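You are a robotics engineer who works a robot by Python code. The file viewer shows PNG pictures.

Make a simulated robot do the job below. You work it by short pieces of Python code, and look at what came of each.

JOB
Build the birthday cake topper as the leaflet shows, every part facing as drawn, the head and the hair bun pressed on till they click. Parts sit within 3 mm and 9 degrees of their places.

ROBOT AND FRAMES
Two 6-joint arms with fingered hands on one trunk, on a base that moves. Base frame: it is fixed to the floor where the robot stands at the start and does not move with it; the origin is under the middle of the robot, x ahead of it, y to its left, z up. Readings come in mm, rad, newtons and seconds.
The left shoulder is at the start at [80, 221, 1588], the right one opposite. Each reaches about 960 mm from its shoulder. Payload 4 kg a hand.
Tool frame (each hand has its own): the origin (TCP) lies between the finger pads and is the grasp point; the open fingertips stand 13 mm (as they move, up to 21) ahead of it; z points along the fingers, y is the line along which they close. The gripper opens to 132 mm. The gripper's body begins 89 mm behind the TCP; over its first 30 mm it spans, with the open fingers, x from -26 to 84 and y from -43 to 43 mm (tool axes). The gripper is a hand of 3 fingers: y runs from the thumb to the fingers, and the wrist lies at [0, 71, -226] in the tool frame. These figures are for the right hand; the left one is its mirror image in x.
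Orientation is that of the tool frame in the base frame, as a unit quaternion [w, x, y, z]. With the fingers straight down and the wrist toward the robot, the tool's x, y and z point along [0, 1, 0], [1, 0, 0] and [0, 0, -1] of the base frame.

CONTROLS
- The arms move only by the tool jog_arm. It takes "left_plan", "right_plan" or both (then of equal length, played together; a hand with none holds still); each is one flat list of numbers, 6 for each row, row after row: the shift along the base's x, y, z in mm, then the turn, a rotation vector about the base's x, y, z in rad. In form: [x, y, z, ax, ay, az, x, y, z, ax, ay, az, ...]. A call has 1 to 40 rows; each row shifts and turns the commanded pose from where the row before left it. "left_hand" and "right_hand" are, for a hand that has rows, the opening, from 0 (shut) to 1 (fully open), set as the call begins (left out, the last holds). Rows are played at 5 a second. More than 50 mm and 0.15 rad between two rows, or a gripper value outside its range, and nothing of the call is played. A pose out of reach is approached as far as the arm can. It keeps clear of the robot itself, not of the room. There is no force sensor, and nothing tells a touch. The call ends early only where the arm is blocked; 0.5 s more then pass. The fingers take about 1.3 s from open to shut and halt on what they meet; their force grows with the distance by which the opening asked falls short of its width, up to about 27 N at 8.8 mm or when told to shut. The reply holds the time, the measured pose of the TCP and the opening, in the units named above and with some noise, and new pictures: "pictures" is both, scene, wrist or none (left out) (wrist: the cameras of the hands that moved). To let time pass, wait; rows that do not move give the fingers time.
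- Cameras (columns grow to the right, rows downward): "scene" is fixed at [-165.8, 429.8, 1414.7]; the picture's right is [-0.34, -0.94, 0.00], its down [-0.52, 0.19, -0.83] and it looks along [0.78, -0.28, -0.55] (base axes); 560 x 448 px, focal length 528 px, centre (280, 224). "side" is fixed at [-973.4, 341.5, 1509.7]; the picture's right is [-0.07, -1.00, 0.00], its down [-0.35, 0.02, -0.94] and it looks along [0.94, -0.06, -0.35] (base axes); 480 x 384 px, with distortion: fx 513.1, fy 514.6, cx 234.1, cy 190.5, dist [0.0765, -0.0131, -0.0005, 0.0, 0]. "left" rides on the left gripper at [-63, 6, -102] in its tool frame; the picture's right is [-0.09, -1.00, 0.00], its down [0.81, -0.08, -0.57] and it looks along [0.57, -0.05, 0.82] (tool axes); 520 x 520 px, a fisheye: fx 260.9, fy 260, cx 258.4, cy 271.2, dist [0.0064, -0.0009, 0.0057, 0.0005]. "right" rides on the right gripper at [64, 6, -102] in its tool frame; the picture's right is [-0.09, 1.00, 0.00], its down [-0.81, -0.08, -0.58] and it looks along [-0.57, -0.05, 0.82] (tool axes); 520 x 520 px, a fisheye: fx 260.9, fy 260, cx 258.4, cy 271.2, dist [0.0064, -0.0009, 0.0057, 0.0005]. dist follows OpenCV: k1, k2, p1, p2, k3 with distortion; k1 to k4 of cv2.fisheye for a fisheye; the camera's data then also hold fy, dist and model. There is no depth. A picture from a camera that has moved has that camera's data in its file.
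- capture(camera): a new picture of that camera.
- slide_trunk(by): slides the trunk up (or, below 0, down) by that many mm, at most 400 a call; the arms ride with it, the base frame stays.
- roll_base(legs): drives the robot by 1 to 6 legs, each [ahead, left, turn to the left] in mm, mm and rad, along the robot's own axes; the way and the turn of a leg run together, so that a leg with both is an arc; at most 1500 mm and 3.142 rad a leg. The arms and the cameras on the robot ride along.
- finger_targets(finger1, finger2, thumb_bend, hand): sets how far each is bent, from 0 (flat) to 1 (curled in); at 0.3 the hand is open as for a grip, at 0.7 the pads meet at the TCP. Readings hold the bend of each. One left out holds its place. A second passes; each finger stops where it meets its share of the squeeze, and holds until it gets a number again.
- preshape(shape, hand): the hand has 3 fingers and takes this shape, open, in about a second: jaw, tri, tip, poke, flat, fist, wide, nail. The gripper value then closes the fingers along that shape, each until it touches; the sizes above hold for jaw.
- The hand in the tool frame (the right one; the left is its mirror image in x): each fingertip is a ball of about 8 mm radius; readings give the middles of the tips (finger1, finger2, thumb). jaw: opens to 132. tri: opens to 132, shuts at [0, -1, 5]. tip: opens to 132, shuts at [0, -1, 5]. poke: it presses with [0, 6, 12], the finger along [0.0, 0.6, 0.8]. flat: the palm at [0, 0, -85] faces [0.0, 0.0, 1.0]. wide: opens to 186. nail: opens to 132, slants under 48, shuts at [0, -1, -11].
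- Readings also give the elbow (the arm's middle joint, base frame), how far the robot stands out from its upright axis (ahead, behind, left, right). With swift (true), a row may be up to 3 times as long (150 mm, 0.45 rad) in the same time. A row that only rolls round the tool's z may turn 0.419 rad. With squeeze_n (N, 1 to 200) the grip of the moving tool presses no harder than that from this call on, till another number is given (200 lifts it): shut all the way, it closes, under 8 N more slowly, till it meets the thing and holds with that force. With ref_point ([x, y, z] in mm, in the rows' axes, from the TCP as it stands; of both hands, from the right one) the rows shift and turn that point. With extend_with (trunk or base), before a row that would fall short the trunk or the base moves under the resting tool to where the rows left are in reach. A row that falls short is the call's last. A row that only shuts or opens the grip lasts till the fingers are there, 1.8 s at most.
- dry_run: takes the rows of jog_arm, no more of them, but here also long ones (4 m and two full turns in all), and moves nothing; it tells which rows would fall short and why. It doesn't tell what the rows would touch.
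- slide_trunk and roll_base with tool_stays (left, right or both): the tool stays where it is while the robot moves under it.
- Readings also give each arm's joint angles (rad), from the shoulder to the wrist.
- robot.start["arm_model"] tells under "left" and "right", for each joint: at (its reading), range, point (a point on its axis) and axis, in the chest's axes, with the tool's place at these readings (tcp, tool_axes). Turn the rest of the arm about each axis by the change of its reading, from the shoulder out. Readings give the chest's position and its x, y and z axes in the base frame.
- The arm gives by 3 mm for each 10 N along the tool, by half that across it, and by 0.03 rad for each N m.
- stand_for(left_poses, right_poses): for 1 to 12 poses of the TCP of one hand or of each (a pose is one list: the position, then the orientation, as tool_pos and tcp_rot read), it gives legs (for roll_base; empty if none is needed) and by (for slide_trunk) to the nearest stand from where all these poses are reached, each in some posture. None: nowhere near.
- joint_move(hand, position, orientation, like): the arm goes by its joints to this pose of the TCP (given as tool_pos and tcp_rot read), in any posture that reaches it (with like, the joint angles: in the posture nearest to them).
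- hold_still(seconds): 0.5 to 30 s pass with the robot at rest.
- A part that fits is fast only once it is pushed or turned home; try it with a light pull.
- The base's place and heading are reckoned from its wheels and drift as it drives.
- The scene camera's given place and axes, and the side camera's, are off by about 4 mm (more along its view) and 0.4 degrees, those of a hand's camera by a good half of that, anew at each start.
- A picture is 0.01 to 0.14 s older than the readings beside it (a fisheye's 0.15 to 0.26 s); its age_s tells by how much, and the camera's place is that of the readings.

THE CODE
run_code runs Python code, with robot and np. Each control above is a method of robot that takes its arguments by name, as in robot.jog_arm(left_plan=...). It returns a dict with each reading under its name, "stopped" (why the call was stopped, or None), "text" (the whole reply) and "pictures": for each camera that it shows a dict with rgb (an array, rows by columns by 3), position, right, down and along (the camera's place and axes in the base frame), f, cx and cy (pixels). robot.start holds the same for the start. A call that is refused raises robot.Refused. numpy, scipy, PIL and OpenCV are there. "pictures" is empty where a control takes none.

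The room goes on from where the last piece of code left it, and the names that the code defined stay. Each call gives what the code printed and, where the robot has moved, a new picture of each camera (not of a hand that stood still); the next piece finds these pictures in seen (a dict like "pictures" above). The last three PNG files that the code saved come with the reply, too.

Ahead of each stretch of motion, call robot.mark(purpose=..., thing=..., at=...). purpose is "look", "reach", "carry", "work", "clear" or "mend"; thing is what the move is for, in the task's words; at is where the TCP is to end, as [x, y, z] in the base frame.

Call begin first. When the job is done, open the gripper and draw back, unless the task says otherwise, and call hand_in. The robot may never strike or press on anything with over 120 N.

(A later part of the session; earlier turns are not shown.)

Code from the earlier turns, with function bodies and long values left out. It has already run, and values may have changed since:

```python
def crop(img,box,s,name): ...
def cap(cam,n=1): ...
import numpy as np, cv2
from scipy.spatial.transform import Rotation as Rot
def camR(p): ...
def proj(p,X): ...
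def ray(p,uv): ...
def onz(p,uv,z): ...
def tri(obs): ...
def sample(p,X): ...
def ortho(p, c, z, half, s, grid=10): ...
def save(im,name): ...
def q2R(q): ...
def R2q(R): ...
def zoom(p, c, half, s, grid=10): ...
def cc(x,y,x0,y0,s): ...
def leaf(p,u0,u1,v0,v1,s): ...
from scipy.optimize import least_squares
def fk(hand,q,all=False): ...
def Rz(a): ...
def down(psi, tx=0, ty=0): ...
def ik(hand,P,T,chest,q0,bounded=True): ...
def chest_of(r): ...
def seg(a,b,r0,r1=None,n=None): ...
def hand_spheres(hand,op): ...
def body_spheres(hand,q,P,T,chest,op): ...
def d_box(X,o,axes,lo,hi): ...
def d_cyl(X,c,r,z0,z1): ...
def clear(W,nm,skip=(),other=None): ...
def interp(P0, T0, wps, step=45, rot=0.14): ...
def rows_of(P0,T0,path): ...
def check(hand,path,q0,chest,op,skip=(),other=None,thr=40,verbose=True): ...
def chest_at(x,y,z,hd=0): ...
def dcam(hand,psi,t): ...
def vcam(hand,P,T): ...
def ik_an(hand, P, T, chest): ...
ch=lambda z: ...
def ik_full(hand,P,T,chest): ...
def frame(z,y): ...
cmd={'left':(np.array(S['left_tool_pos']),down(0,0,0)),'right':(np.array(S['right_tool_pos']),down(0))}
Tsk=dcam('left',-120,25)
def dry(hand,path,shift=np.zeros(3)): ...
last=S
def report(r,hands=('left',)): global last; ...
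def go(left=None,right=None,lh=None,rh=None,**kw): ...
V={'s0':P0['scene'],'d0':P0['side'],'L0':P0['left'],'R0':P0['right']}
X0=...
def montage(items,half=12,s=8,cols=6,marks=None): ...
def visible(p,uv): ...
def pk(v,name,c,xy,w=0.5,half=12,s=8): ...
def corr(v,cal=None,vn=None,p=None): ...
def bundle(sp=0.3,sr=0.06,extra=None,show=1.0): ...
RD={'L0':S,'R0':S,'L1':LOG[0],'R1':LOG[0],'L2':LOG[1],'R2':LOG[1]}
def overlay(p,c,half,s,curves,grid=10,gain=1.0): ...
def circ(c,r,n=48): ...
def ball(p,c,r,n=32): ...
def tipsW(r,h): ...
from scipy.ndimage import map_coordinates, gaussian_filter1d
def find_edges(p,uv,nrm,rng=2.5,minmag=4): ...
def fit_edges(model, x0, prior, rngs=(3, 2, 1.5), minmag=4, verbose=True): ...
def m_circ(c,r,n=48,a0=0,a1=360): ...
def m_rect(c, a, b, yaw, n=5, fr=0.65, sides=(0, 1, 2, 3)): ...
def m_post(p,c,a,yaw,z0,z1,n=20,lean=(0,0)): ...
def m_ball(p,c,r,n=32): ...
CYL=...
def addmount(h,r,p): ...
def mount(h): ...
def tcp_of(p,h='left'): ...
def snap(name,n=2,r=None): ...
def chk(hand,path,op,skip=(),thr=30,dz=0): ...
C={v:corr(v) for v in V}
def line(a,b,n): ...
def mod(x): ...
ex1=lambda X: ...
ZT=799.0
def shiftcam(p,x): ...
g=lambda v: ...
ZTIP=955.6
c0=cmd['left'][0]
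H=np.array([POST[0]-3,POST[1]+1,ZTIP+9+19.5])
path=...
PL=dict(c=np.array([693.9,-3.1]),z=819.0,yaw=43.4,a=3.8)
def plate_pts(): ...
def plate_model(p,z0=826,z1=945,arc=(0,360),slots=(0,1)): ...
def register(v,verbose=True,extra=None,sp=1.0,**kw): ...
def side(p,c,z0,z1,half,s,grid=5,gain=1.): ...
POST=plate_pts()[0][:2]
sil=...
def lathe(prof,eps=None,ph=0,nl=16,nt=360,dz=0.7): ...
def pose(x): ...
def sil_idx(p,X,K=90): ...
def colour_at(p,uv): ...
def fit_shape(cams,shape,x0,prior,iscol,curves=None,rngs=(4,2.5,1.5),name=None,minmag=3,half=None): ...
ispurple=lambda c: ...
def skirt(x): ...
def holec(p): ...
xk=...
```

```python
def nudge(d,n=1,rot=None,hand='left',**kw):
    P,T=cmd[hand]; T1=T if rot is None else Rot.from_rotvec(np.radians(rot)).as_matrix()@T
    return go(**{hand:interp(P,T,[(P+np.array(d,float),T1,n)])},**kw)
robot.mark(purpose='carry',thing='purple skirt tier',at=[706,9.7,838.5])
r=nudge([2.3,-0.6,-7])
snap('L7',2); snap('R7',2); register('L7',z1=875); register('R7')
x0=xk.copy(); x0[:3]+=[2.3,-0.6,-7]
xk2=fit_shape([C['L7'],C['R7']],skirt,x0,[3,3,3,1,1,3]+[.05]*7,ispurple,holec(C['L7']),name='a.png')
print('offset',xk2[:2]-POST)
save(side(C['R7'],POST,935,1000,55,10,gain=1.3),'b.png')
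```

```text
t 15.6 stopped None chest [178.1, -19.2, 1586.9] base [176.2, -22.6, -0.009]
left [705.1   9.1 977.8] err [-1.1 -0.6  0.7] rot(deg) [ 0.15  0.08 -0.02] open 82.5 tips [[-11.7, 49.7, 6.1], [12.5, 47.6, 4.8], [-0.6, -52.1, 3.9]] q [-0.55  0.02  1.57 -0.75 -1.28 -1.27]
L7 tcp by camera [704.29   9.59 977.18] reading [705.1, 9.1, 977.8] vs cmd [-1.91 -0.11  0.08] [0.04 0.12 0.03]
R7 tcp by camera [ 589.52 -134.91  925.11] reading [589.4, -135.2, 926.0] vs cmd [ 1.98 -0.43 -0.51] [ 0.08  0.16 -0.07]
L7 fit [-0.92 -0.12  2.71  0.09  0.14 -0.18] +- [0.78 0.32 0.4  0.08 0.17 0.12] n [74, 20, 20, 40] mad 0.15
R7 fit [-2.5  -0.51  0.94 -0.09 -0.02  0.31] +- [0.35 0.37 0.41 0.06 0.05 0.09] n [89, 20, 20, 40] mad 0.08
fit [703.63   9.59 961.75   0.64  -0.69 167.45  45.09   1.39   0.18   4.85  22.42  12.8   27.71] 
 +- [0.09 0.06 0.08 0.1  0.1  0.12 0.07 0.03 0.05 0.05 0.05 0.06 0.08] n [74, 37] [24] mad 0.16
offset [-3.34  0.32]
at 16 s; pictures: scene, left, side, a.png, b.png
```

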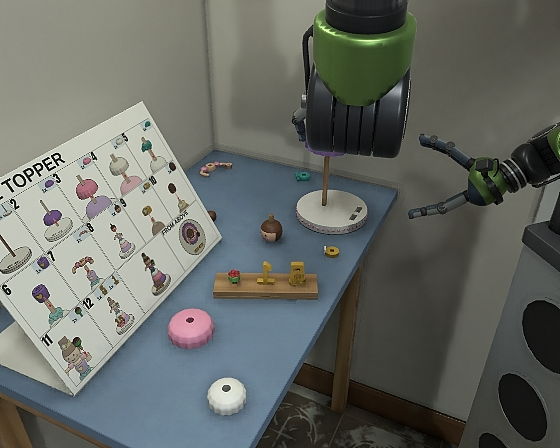

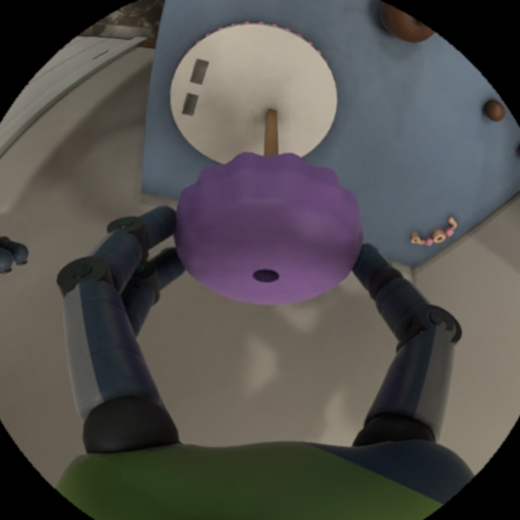

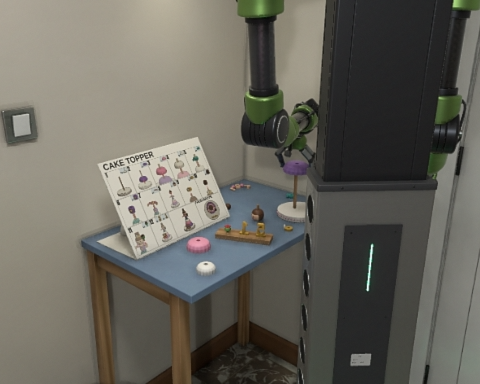

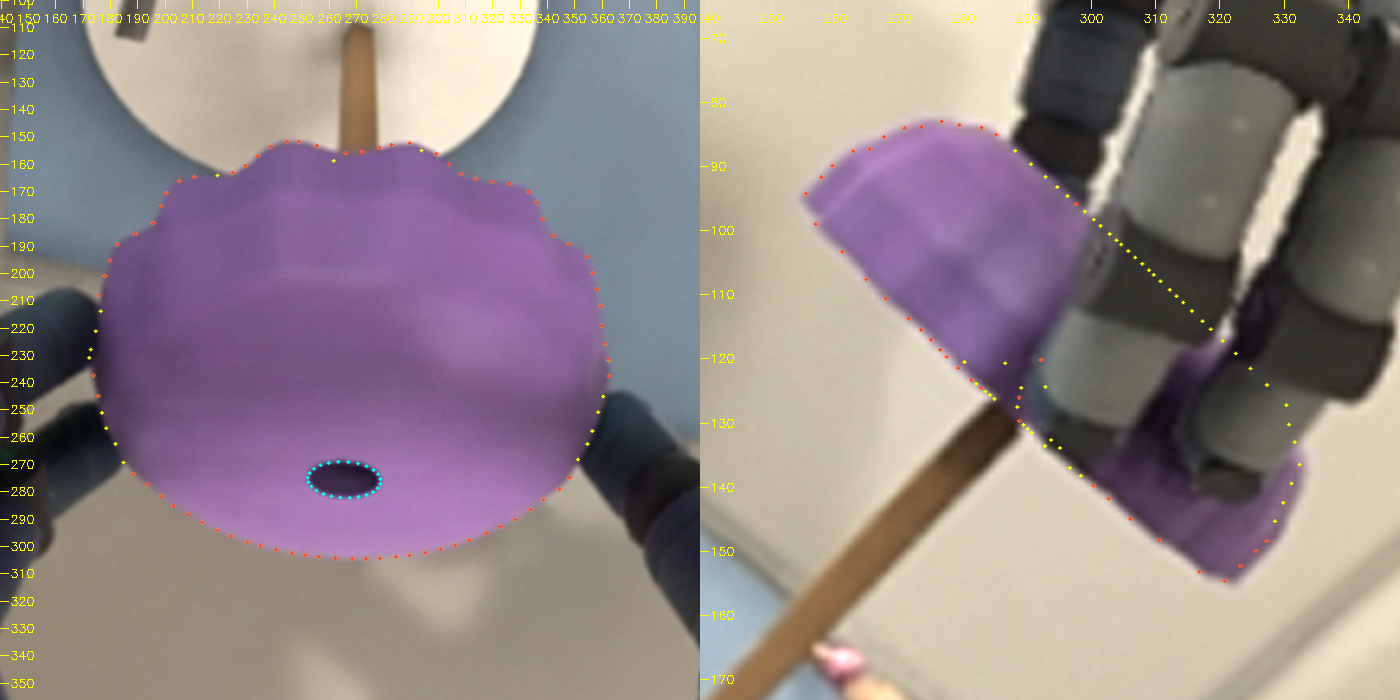

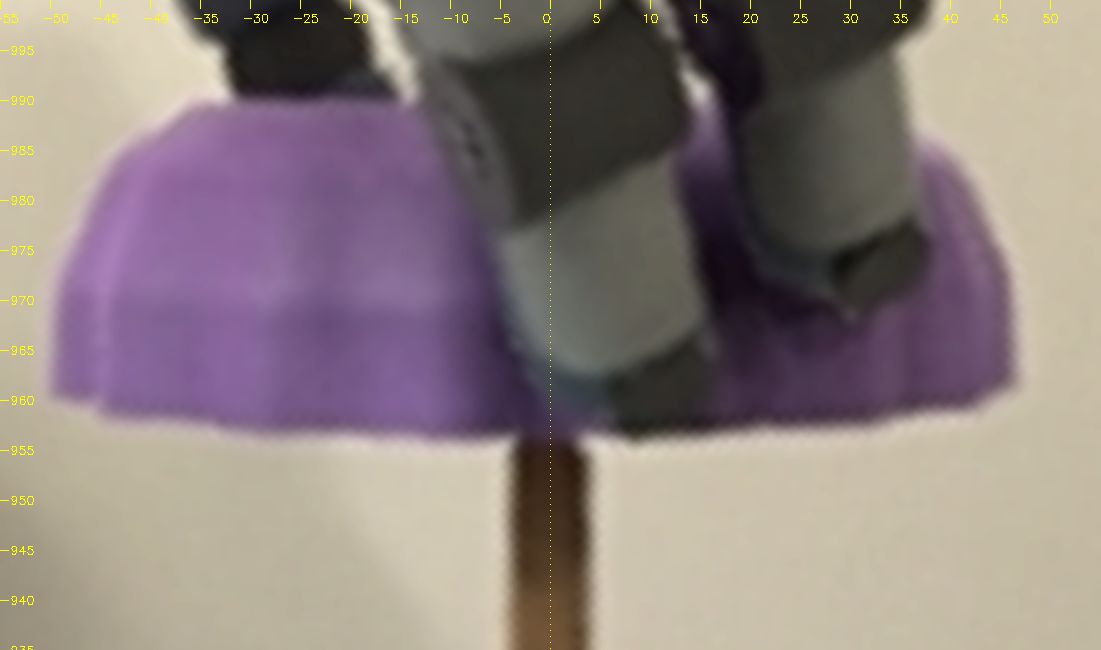

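```python
def settle(t=0.5):
    r=robot.hold_still(seconds=t); report(r); return r
settle()
snap('L8',2); snap('R8',2); register('L8',z1=875); register('R8')
x0=xk.copy(); x0[:3]+=[2.0,-0.6,-7]
xk2=fit_shape([C['L8'],C['R8']],skirt,x0,[3,3,3,1,1,3]+[.05]*7,ispurple,holec(C['L8']),name='a.png',rngs=(5,3,2,1.5))
print('offset',xk2[:2]-POST)
save(side(C['R8'],POST,935,1000,55,10,gain=1.3),'b.png')
```

```text
t 16.1 stopped None chest [177.8, -19.1, 1586.9] base [176.2, -22.6, -0.009]
left [704.9   9.2 977.9] err [-1.3 -0.5  0.8] rot(deg) [ 0.15  0.08 -0.02] open 82.5 tips [[-11.7, 49.7, 6.1], [12.5, 47.6, 4.8], [-0.6, -52.1, 3.9]] q [-0.55  0.02  1.57 -0.75 -1.28 -1.27]
L8 tcp by camera [704.01   9.6  977.2 ] reading [704.9, 9.2, 977.9] vs cmd [-2.19 -0.1   0.1 ] [0.03 0.11 0.05]
R8 tcp by camera [ 589.34 -134.81  925.13] reading [589.2, -135.1, 926.1] vs cmd [ 1.8  -0.33 -0.48] [ 0.08  0.14 -0.07]
L8 fit [-0.24 -0.36  1.02  0.02  0.07 -0.14] +- [0.47 0.27 0.26 0.06 0.1  0.1 ] n [73, 20, 20, 40] mad 0.13
R8 fit [-2.47 -0.39  0.94 -0.1  -0.02  0.24] +- [0.33 0.35 0.4  0.06 0.05 0.08] n [89, 20, 20, 40] mad 0.09
fit [705.7    8.62 958.93   0.6   -0.93 167.57  45.84   1.39   0.18   4.82  22.47  12.84  28.  ] 
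 +- [0.07 0.05 0.06 0.09 0.09 0.12 0.04 0.03 0.05 0.05 0.05 0.05 0.04] n [76, 33] [24] mad 0.12
offset [-1.27 -0.64]
at 16 s; pictures: scene, side, a.png, b.png
```

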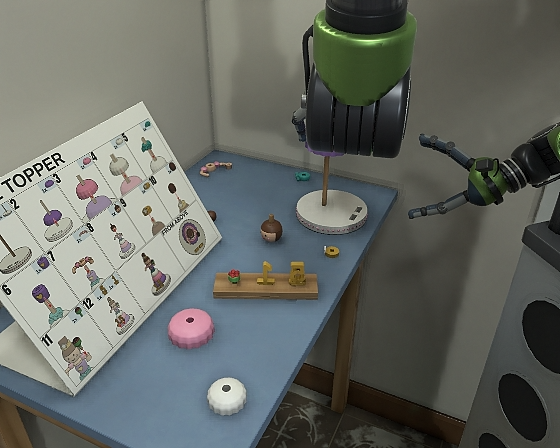

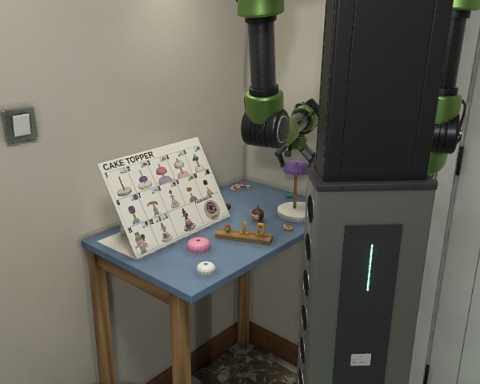

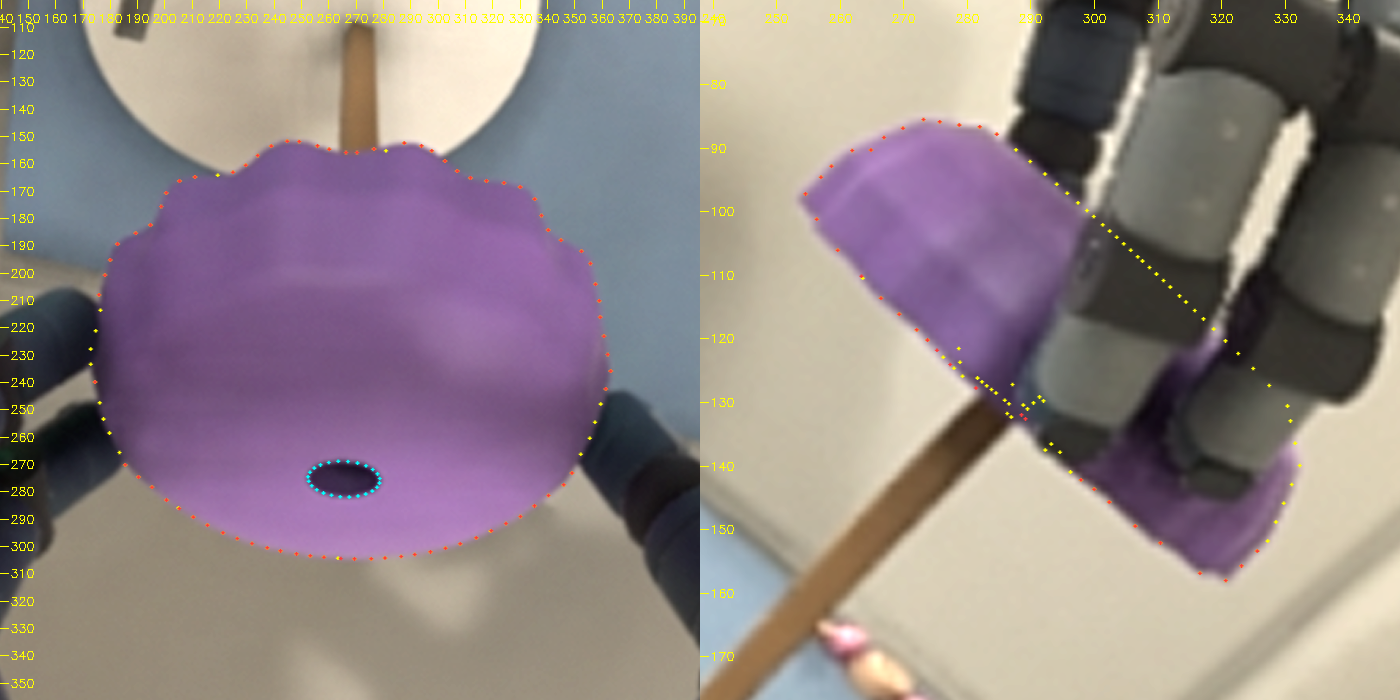

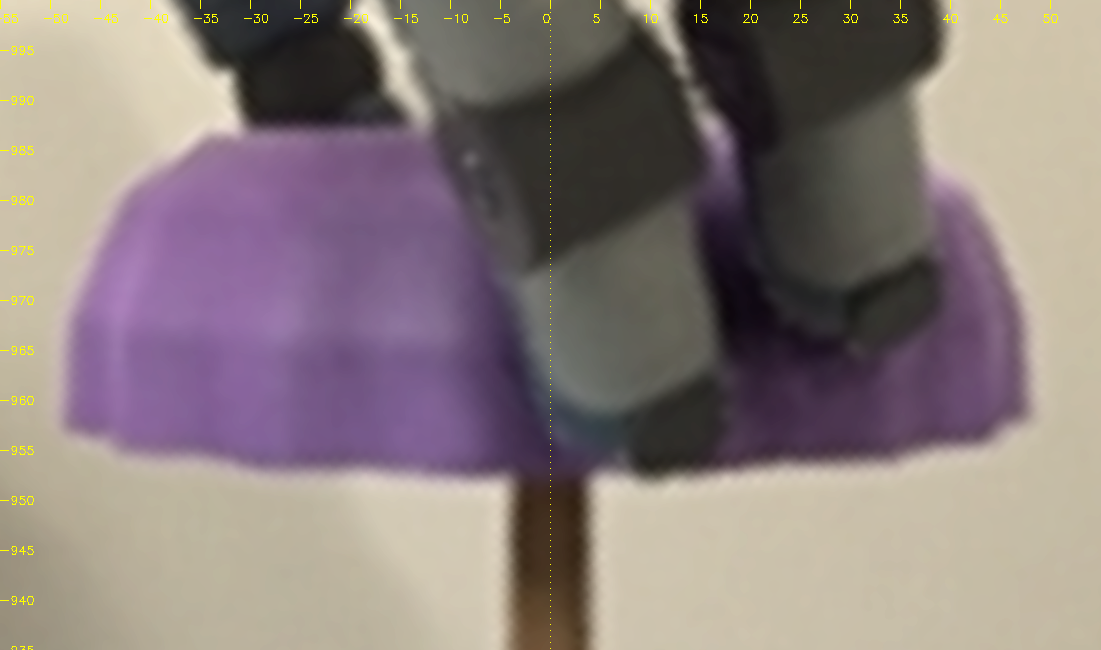

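```python
KN=[8]
def look(z1L=875,n=2,**kw):
    settle(); KN[0]+=1; l,r_='L%d'%KN[0],'R%d'%KN[0]
    V[l]=cap('left',n); V[r_]=cap('right',n); RD[l]=RD[r_]=last
    print(l,'tcp by camera',tcp_of(V[l])[0]); return l,r_
r=nudge([1.3,0.6,-1.8])
l,rr=look(); register(l,z1=875); register(rr)
x0=xk2.copy(); x0[:3]+=[1.3,0.6,-1.8]
xk3=fit_shape([C[l],C[rr]],skirt,x0,[3,3,3,1,1,3]+[.05]*7,ispurple,holec(C[l]),rngs=(3,2,1.5))
print('offset',xk3[:2]-POST)
save(side(C[rr],POST,935,1000,55,10,gain=1.3),'b.png')
```

```text
t 16.6 stopped None chest [177.8, -19.1, 1586.9] base [176.2, -22.6, -0.009]
left [705.4  10.  975.4] err [-2.1 -0.3  0.1] rot(deg) [ 0.15  0.08 -0.02] open 82.5 tips [[-11.7, 49.7, 6.1], [12.5, 47.6, 4.8], [-0.6, -52.1, 3.9]] q [-0.55  0.02  1.57 -0.75 -1.27 -1.27]
t 17.1 stopped None chest [177.8, -19.1, 1586.9] base [176.2, -22.6, -0.009]
left [705.5  10.  975.2] err [-2.  -0.3 -0.1] rot(deg) [ 0.15  0.08 -0.02] open 82.5 tips [[-11.7, 49.7, 6.1], [12.5, 47.6, 4.8], [-0.6, -52.1, 3.9]] q [-0.55  0.02  1.57 -0.75 -1.27 -1.27]
L9 tcp by camera [705.49   9.99 974.95]
L9 fit [-1.12 -0.13  1.25  0.11  0.09 -0.12] +- [0.57 0.31 0.32 0.08 0.13 0.1 ] n [72, 20, 20, 40] mad 0.13
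R9 fit [-2.3  -0.43  0.78 -0.08 -0.02  0.28] +- [0.35 0.37 0.4  0.06 0.05 0.09] n [89, 20, 20, 40] mad 0.10
fit [706.39   9.36 956.75   0.64  -0.97 167.51  45.85   1.4    0.18   4.81  22.48  12.85  28.01] 
 +- [0.07 0.05 0.06 0.09 0.09 0.12 0.04 0.03 0.05 0.05 0.05 0.05 0.04] n [78, 37] [24] mad 0.14
offset [-0.59  0.09]
at 17 s; pictures: scene, side, b.png
```

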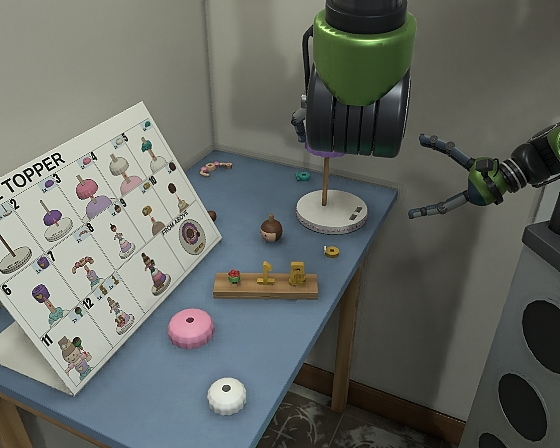

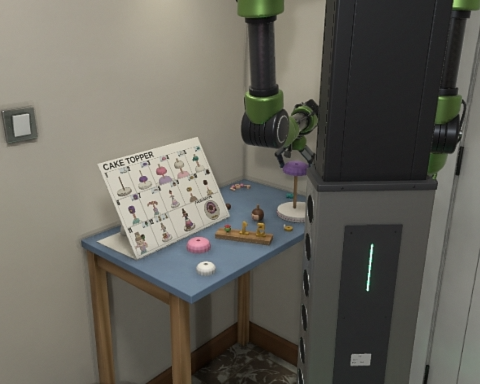

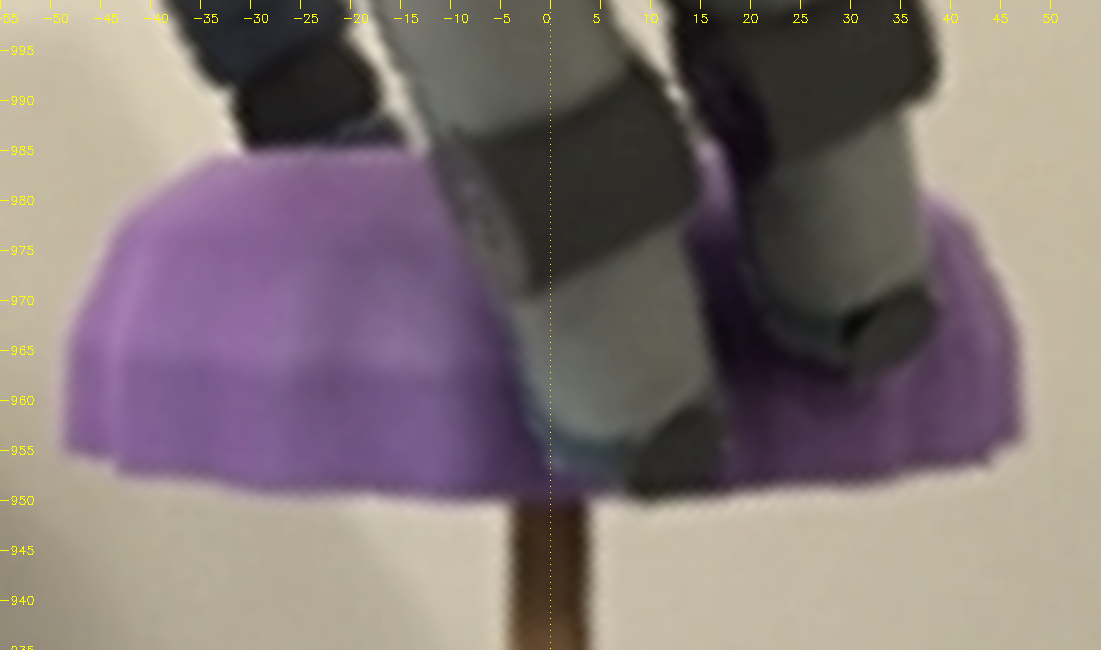

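```python
P,T=cmd['left']; T1=Rot.from_rotvec(np.radians([-0.3,0.6,0])).as_matrix()@T
r=go(left=interp(P,T,[(P+[0.8,0,-0.7],T1,1),(P+[0.8,0,-11],T1,3)]))
l,rr=look(); register(l,z1=865); register(rr,z1=935)
x0=xk3.copy(); x0[:3]+=[0.6,0,-11]
xk4=fit_shape([C[l],C[rr]],skirt,x0,[3,3,3,1,1,3]+[.05]*7,ispurple,holec(C[l]),rngs=(3,2,1.5))
print('offset',xk4[:2]-POST)
save(side(C[rr],POST,925,990,55,10,gain=1.3),'b.png')
```

```text
t 18.2 stopped None chest [177.6, -19.1, 1587.0] base [176.2, -22.6, -0.009]
left [708.5  11.7 965.6] err [0.2 1.4 1.3] rot(deg) [ 0.11  0.06 -0.  ] open 83.9 tips [[-11.7, 49.7, 6.1], [12.5, 47.6, 4.8], [0.2, -51.1, 4.3]] q [-0.54  0.03  1.52 -0.74 -1.25 -1.26]
t 18.7 stopped None chest [177.6, -19.2, 1587.0] base [176.1, -22.6, -0.009]
left [708.5  11.8 965.4] err [0.2 1.5 1.1] rot(deg) [ 0.11  0.06 -0.  ] open 84.0 tips [[-11.7, 49.7, 6.1], [12.5, 47.6, 4.8], [0.2, -51.1, 4.3]] q [-0.53  0.03  1.52 -0.74 -1.25 -1.26]
L10 tcp by camera [707.06  10.61 964.09]
L10 fit [-0.85  0.05  0.98 -0.01  0.1  -0.09] +- [0.52 0.27 0.28 0.07 0.12 0.09] n [66, 20, 20, 40] mad 0.14
R10 fit [-2.13 -0.76  1.06 -0.1   0.01  0.35] +- [0.36 0.4  0.42 0.06 0.05 0.09] n [89, 20, 20, 40] mad 0.10
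fit [707.71   9.68 945.47   0.1    0.25 167.36  45.82   1.41   0.19   4.82  22.47  12.85  27.99] 
 +- [0.07 0.05 0.06 0.09 0.09 0.11 0.05 0.03 0.05 0.05 0.05 0.05 0.04] n [73, 37] [24] mad 0.11
offset [0.73 0.42]
at 19 s; pictures: scene, left, side, b.png
```

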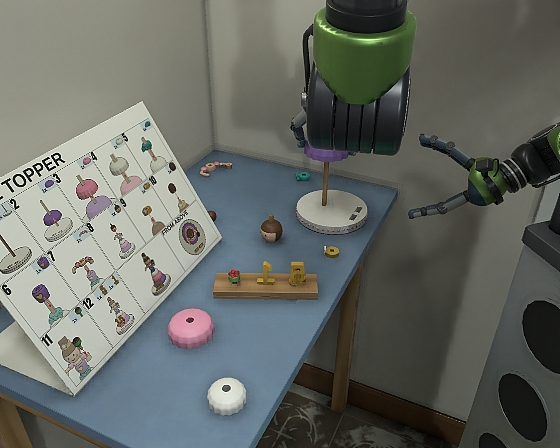

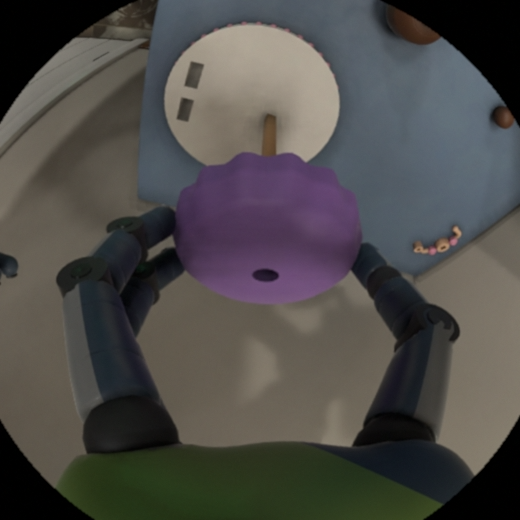

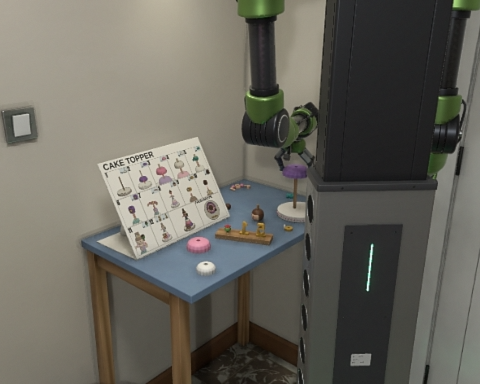

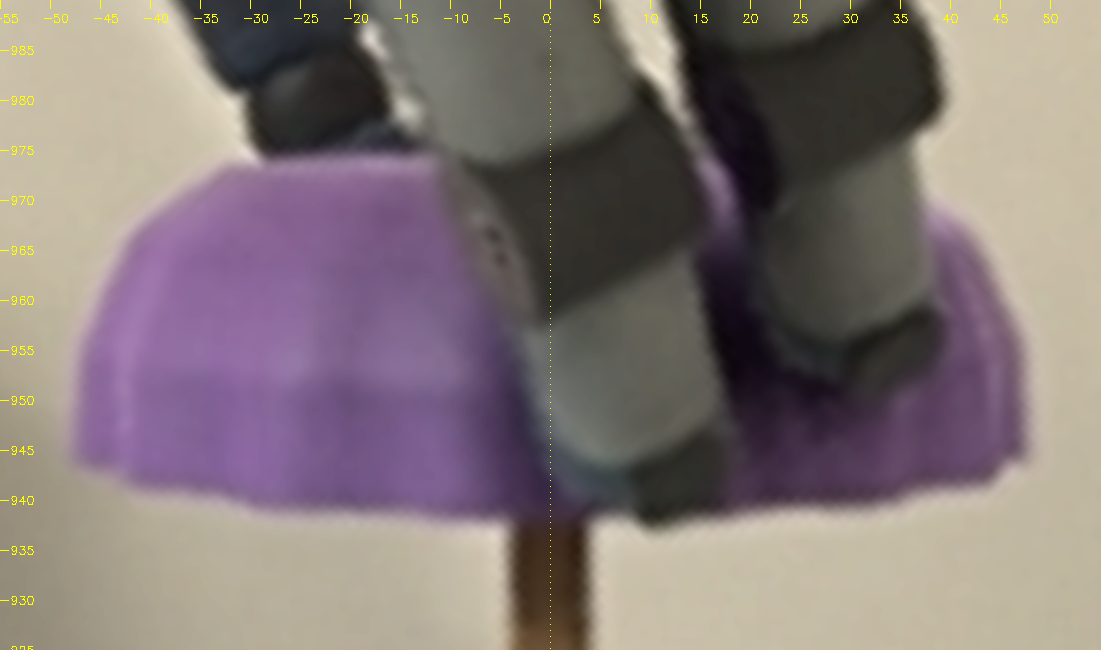

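```python
P,T=cmd['left']
r=go(left=interp(P,T,[(P+[-0.4,-0.2,-8],T,1),(P+[-0.6,-0.3,-80],T,6)]))
l,rr=look(); register(rr,z1=850)
C[l]=corr(l,vn={})
save(side(C[rr],POST,810,1010,80,5,10,gain=1.3),'b.png')
x0=xk4.copy(); x0[:3]+=[-0.6,-0.3,-80]
xk5=fit_shape([C[l],C[rr]],skirt,x0,[3,3,3,1,1,3]+[.05]*7,ispurple,rngs=(4,2,1.5)); print('offset',xk5[:2]-POST)
```

```text
t 20.5 stopped None chest [178.1, -19.2, 1587.0] base [176.2, -22.6, -0.009]
left [707.1  11.7 883.7] err [-0.6  1.7 -0.6] rot(deg) [ 0.11  0.06 -0.  ] open 84.1 tips [[-11.7, 49.7, 6.1], [12.5, 47.6, 4.8], [0.2, -51.1, 4.3]] q [-0.54  0.09  1.22 -0.82 -1.07 -1.07]
t 21.0 stopped None chest [177.9, -19.1, 1586.9] base [176.2, -22.6, -0.009]
left [706.9  11.7 883.7] err [-0.8  1.7 -0.6] rot(deg) [ 0.11  0.06 -0.  ] open 84.1 tips [[-11.7, 49.7, 6.1], [12.5, 47.6, 4.8], [0.2, -51.1, 4.3]] q [-0.54  0.09  1.22 -0.82 -1.07 -1.07]
L11 tcp by camera [706.47   9.95 885.08]
R11 fit [-2.09 -0.75  0.84  0.    0.05  0.29] +- [0.36 0.38 0.41 0.06 0.07 0.09] n [83, 20, 20, 30] mad 0.12
fit [709.58   8.58 864.43  -0.13  -0.29 167.56  46.41   1.45   0.2    4.81  22.47  12.85  27.99] 
 +- [0.19 0.09 0.14 0.12 0.15 0.12 0.11 0.03 0.05 0.05 0.05 0.05 0.05] n [72, 28] [] mad 0.19
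offset [ 2.6  -0.68]
at 21 s; pictures: scene, left, side, b.png
```

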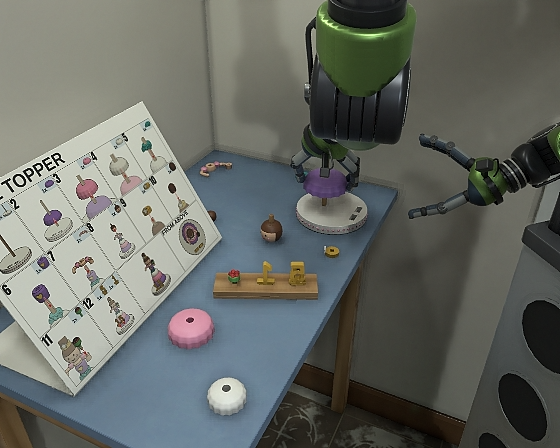

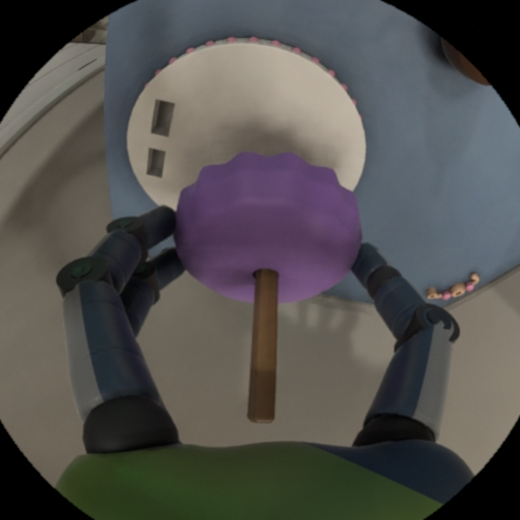

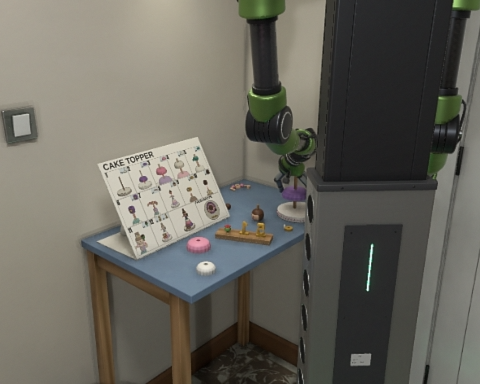

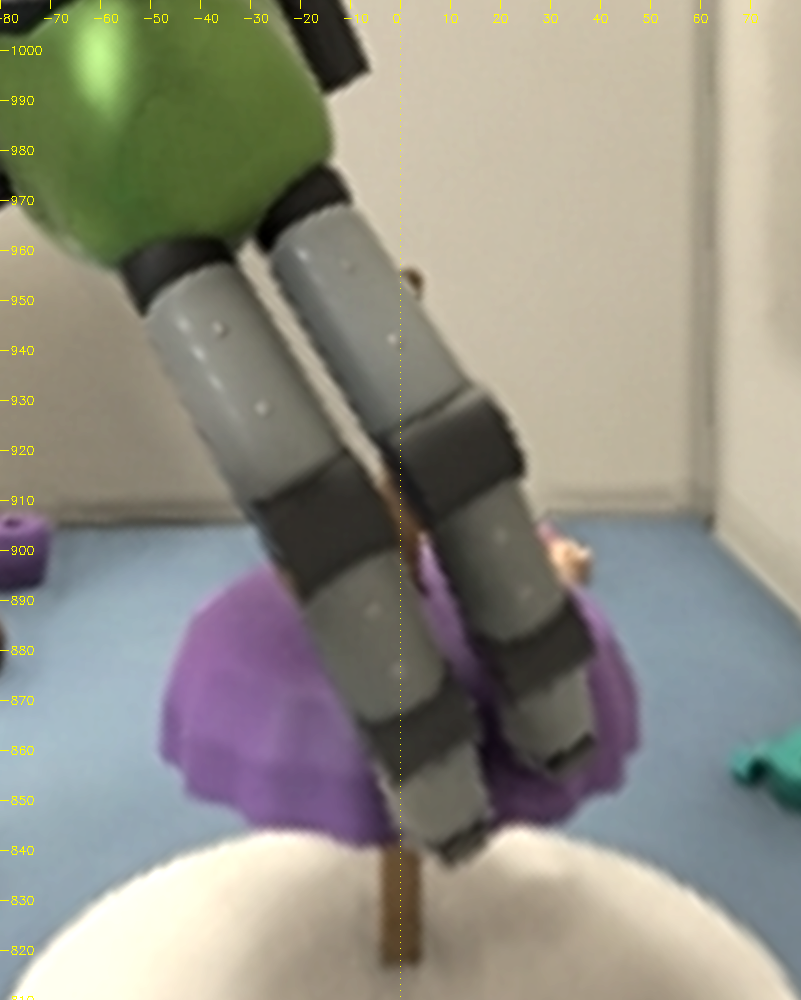

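```python
P,T=cmd['left']
r=go(left=interp(P,T,[(P+[0,0,-36],T,3),(P+[0,0,-44.5],T,2)]))
robot.mark(purpose='clear',thing='purple skirt tier',at=cmd['left'][0].tolist())
r=go(left=[cmd['left']],lh=104/132)
V['L12']=cap('left',1); V['R12']=cap('right',2); register('R12',z1=0)
save(side(C['R12'],POST,790,990,90,5,10,gain=1.3),'b.png')
# next: pink tier
Tpk=dcam('left',-50,25); Gp=np.array([450.4,352.7,ZT+16.0])-4.7*Tpk[:,2]
c0=cmd['left'][0]; u150=Rz(150)@[1,0,0]
CYL['purple']=(tuple(POST),47,819,847)
wp=[(c0+[0,0,36],Tsk),(c0+[0,0,62]+u150*25,Tsk),(c0+[0,0,85]+u150*68,dcam('left',-116,25)),((570,170,940),dcam('left',-90,25)),((490,290,925),dcam('left',-62,25)),(Gp+[0,0,70],Tpk)]
path=interp(*cmd['left'],wp,step=49); chk('left',path,96)
check('left',interp(Gp+[0,0,70],Tpk,[(Gp,Tpk)]),ik_full('left',Gp+[0,0,70],Tpk,chest_of(last)),chest_of(last),96,skip=('pink',))
```

```text
t 22.5 stopped None chest [178.0, -19.2, 1586.9] base [176.2, -22.6, -0.009]
left [706.8  11.  840.3] err [-0.9  1.   0.5] rot(deg) [ 0.11  0.06 -0.  ] open 84.1 tips [[-11.7, 49.7, 6.1], [12.5, 47.6, 4.8], [0.2, -51.1, 4.3]] q [-0.54  0.15  0.99 -0.9  -0.96 -0.92]
t 23.8 stopped None chest [177.8, -19.2, 1587.0] base [176.2, -22.6, -0.009]
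left [706.9  10.9 840. ] err [-0.8  0.9  0.2] rot(deg) [ 0.11  0.06 -0.  ] open 104.4 tips [[-12.3, 59.8, 5.0], [11.9, 58.8, 6.2], [-0.3, -60.9, 3.4]] q [-0.54  0.16  0.99 -0.9  -0.96 -0.92]
R12 fit [-2.54 -0.12  0.56  0.04  0.03  0.05] +- [0.32 0.33 0.42 0.07 0.07 0.08] n [72, 20, 19] mad 0.11
left rows 13 ikerr 0.0 q_end [ 0.21 -0.5   1.75 -0.82 -1.37 -0.7 ] margin [1.3  0.65 0.71 2.02 0.48 1.89] maxstep 0.20
    ['purple 13 tip@0', 'post 17 body@0']
   dry: every row is in reach
left rows 2 ikerr 0.0 q_end [ 0.21 -0.39  1.44 -0.87 -1.24 -0.54] margin [1.66 0.71 0.97 2.   0.7  2.38] maxstep 0.15
    ['table 3 tip@1']
at 24 s; pictures: scene, left, side, b.png
```

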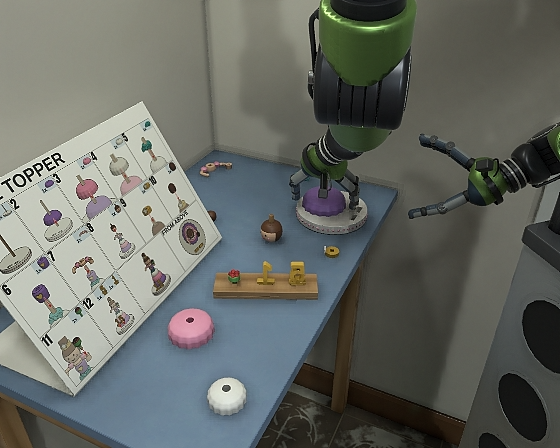

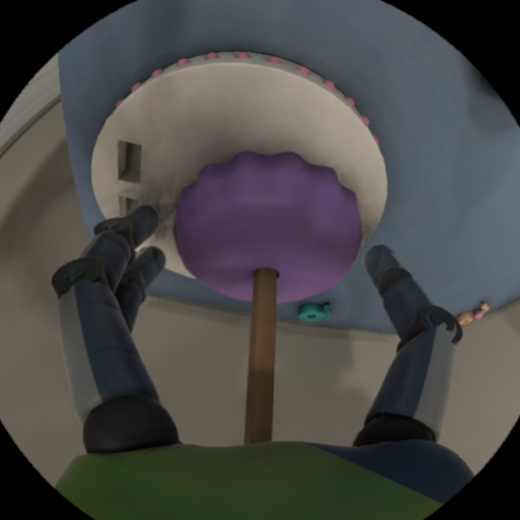

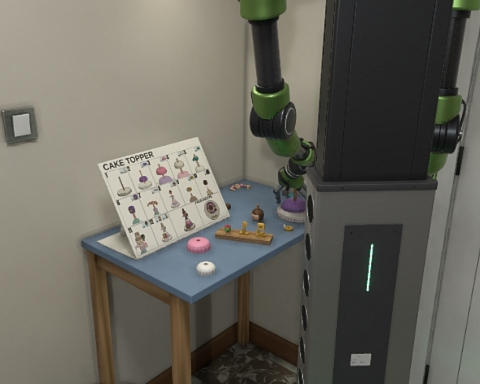

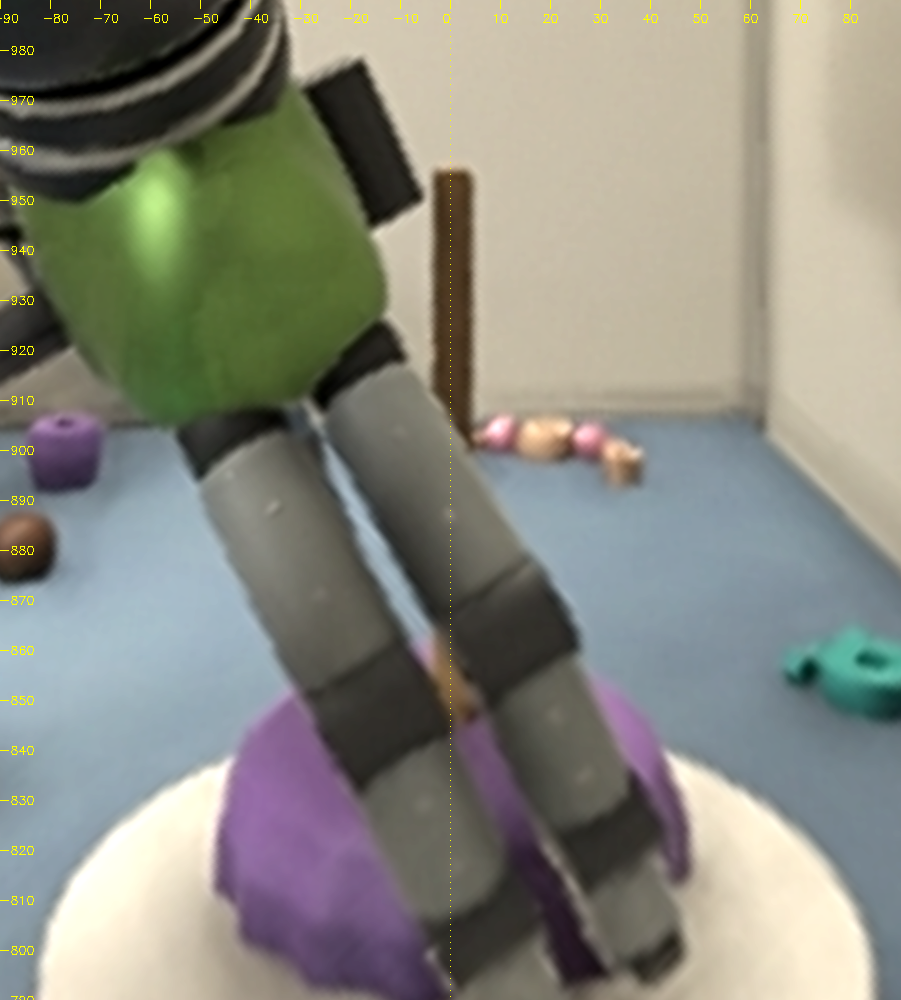

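```python
wp[0]=(c0+[0,0,36]+u150*4,Tsk); wp[-1]=(Gp+[0,0,45],Tpk)
path=interp(*cmd['left'],wp,step=49)
robot.mark(purpose='reach',thing='pink skirt tier',at=Gp.tolist())
r=go(left=path,lh=104/132)
l,rr=look(); register(rr,z0=855)
p=corr(l); c=X0['pink']
save(overlay(p,(260,200),200,2.6,[circ(c,6),circ([c[0],c[1],ZT],36)],20,1.3),'a.png')
save(side(C[rr],POST,790,970,90,5,10,gain=1.3),'b.png')
x=fit_edges(lambda x:[(p,*m_circ([x[0],x[1],825.0],x[2],32))],[c[0],c[1],5.9],[5,5,1],rngs=(6,3,1.5))
```

```text
t 27.1 stopped None chest [175.5, -19.5, 1588.9] base [176.2, -22.6, -0.009]
left [448.5 351.5 864.5] err [-0.38  0.08  0.24] rot(deg) [0.04 0.2  0.02] open 104.8 tips [[-12.3, 59.8, 5.0], [12.4, 60.2, 6.4], [-0.3, -60.9, 3.4]] q [ 0.22 -0.46  1.64 -0.84 -1.31 -0.64]
t 27.6 stopped None chest [175.5, -19.6, 1588.9] base [176.2, -22.6, -0.009]
left [448.9 351.4 864.7] err [ 0.02 -0.02  0.44] rot(deg) [-0.06  0.16 -0.  ] open 104.8 tips [[-12.3, 59.8, 5.0], [12.4, 60.2, 6.4], [-0.3, -60.9, 3.4]] q [ 0.22 -0.46  1.64 -0.84 -1.32 -0.65]
L12 tcp by camera [449.39 350.59 863.34]
R12 fit [-2.18 -0.11  1.31  0.03 -0.05  0.12] +- [0.35 0.36 0.46 0.06 0.07 0.08] n [71, 20, 20, 40] mad 0.09
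fit [453.56 351.87   5.89] +- [0.05 0.05 0.04] n [32] mad 0.04
at 28 s; pictures: scene, left, side, a.png, b.png
```

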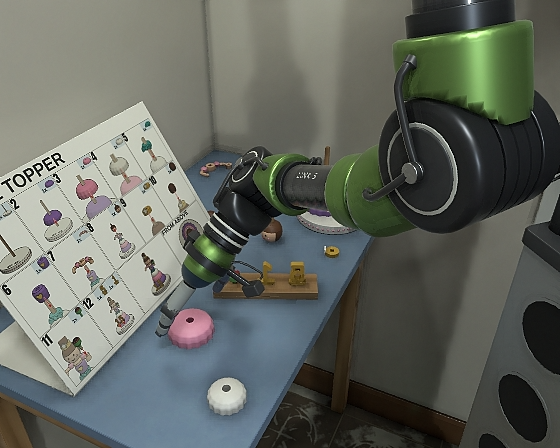

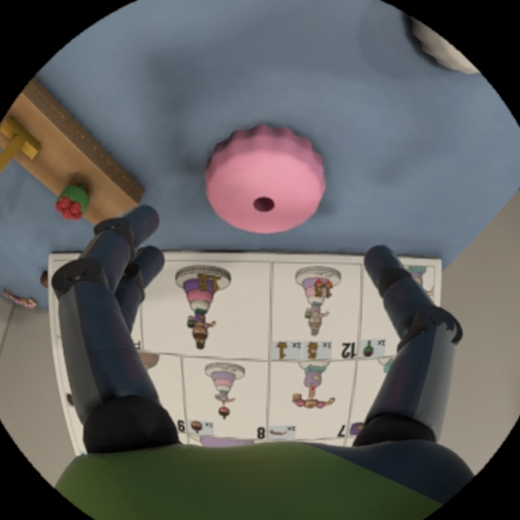

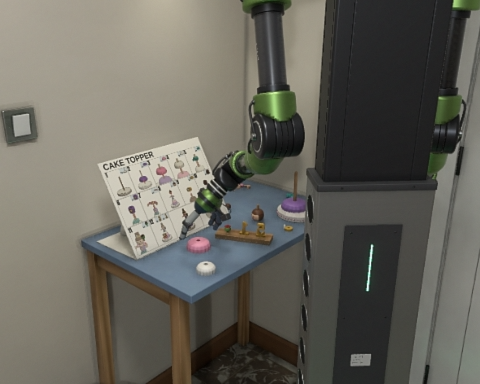

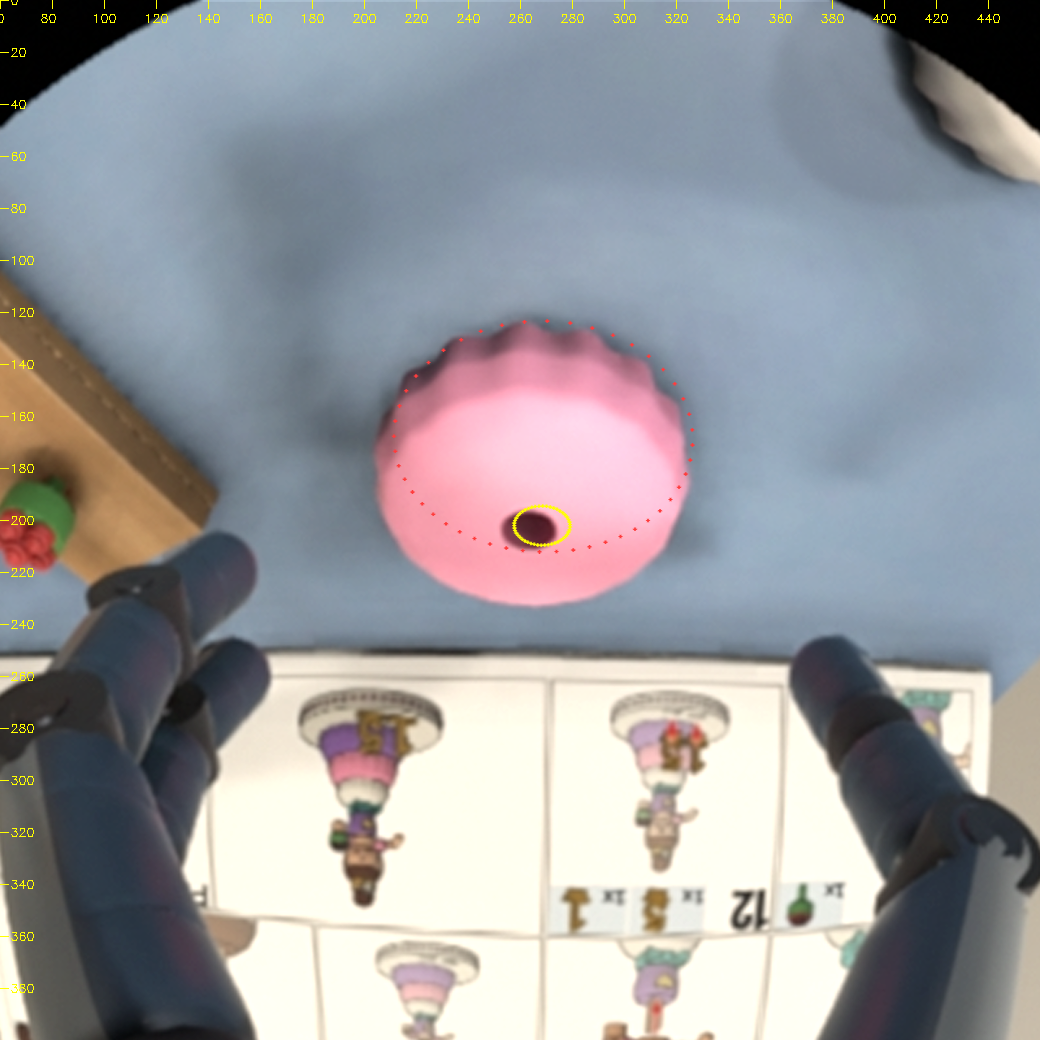

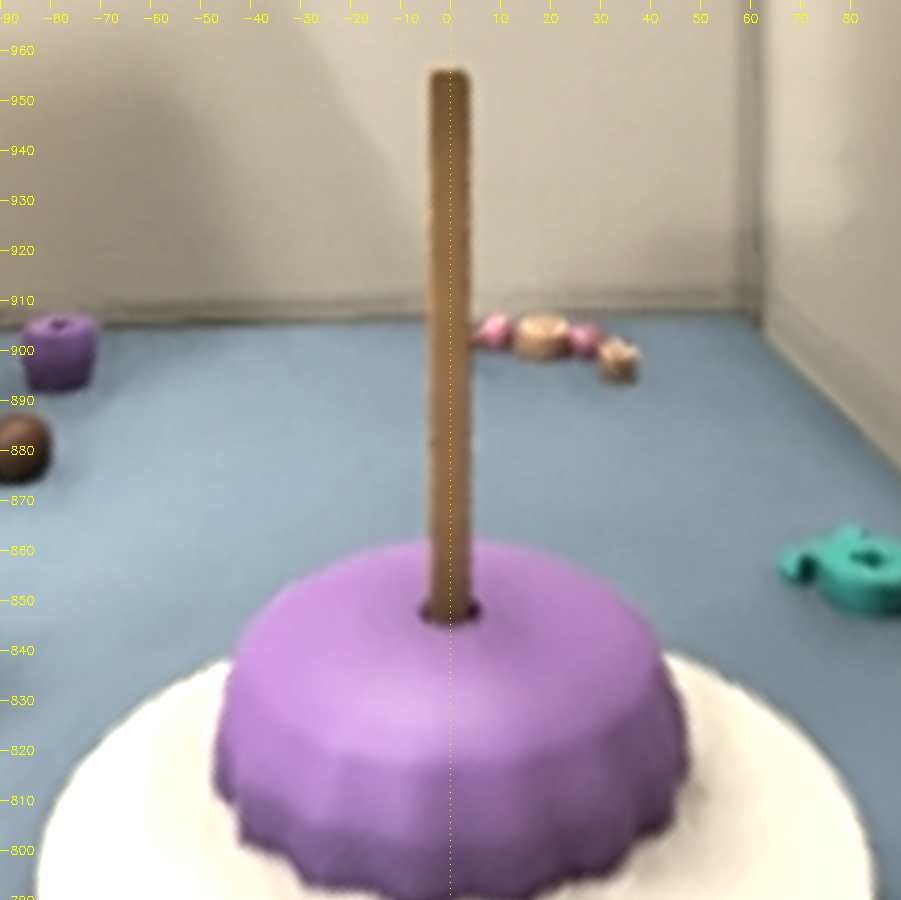

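```python
p=corr(l); s0=corr('s0'); d0=corr('d0'); L0=corr('L0')
print('rack foot corner',onz(p,(143.5,191),ZT))
print('top near-left',tri([(p,(135,205)),(s0,cc(214,645,160,130,4)),(L0,cc(1210,374,170,190,4))]))
print('top far-left',tri([(s0,cc(226,572,160,130,4)),(L0,cc(1122,280,170,190,4))]))
print('top near-right',onz(s0,cc(632,650,160,130,4),815),'far-right',onz(s0,cc(629,577,160,130,4),815))
save(np.hstack([zoom(p,(50,170),60,6,10),zoom(corr('R2'),(45,100),45,8,10)]),'a.png')
im=leaf(p,60,330,170,305,5); save(im,'b.png')
```

```text
rack foot corner [521.99 299.15 799.  ]
top near-left (array([517.09, 298.53, 816.45]), [array([ 2.7, -0.5]), array([ 0.3, -0.9]), array([ 0.2, -0.5])])
top far-left (array([563.62, 281.66, 814.42]), [array([0.3, 0.1]), array([-0.3,  0.3])])
top near-right [454.02 132.24 815.  ] far-right [499.89 113.94 815.  ]
at 28 s; pictures: a.png, b.png
```

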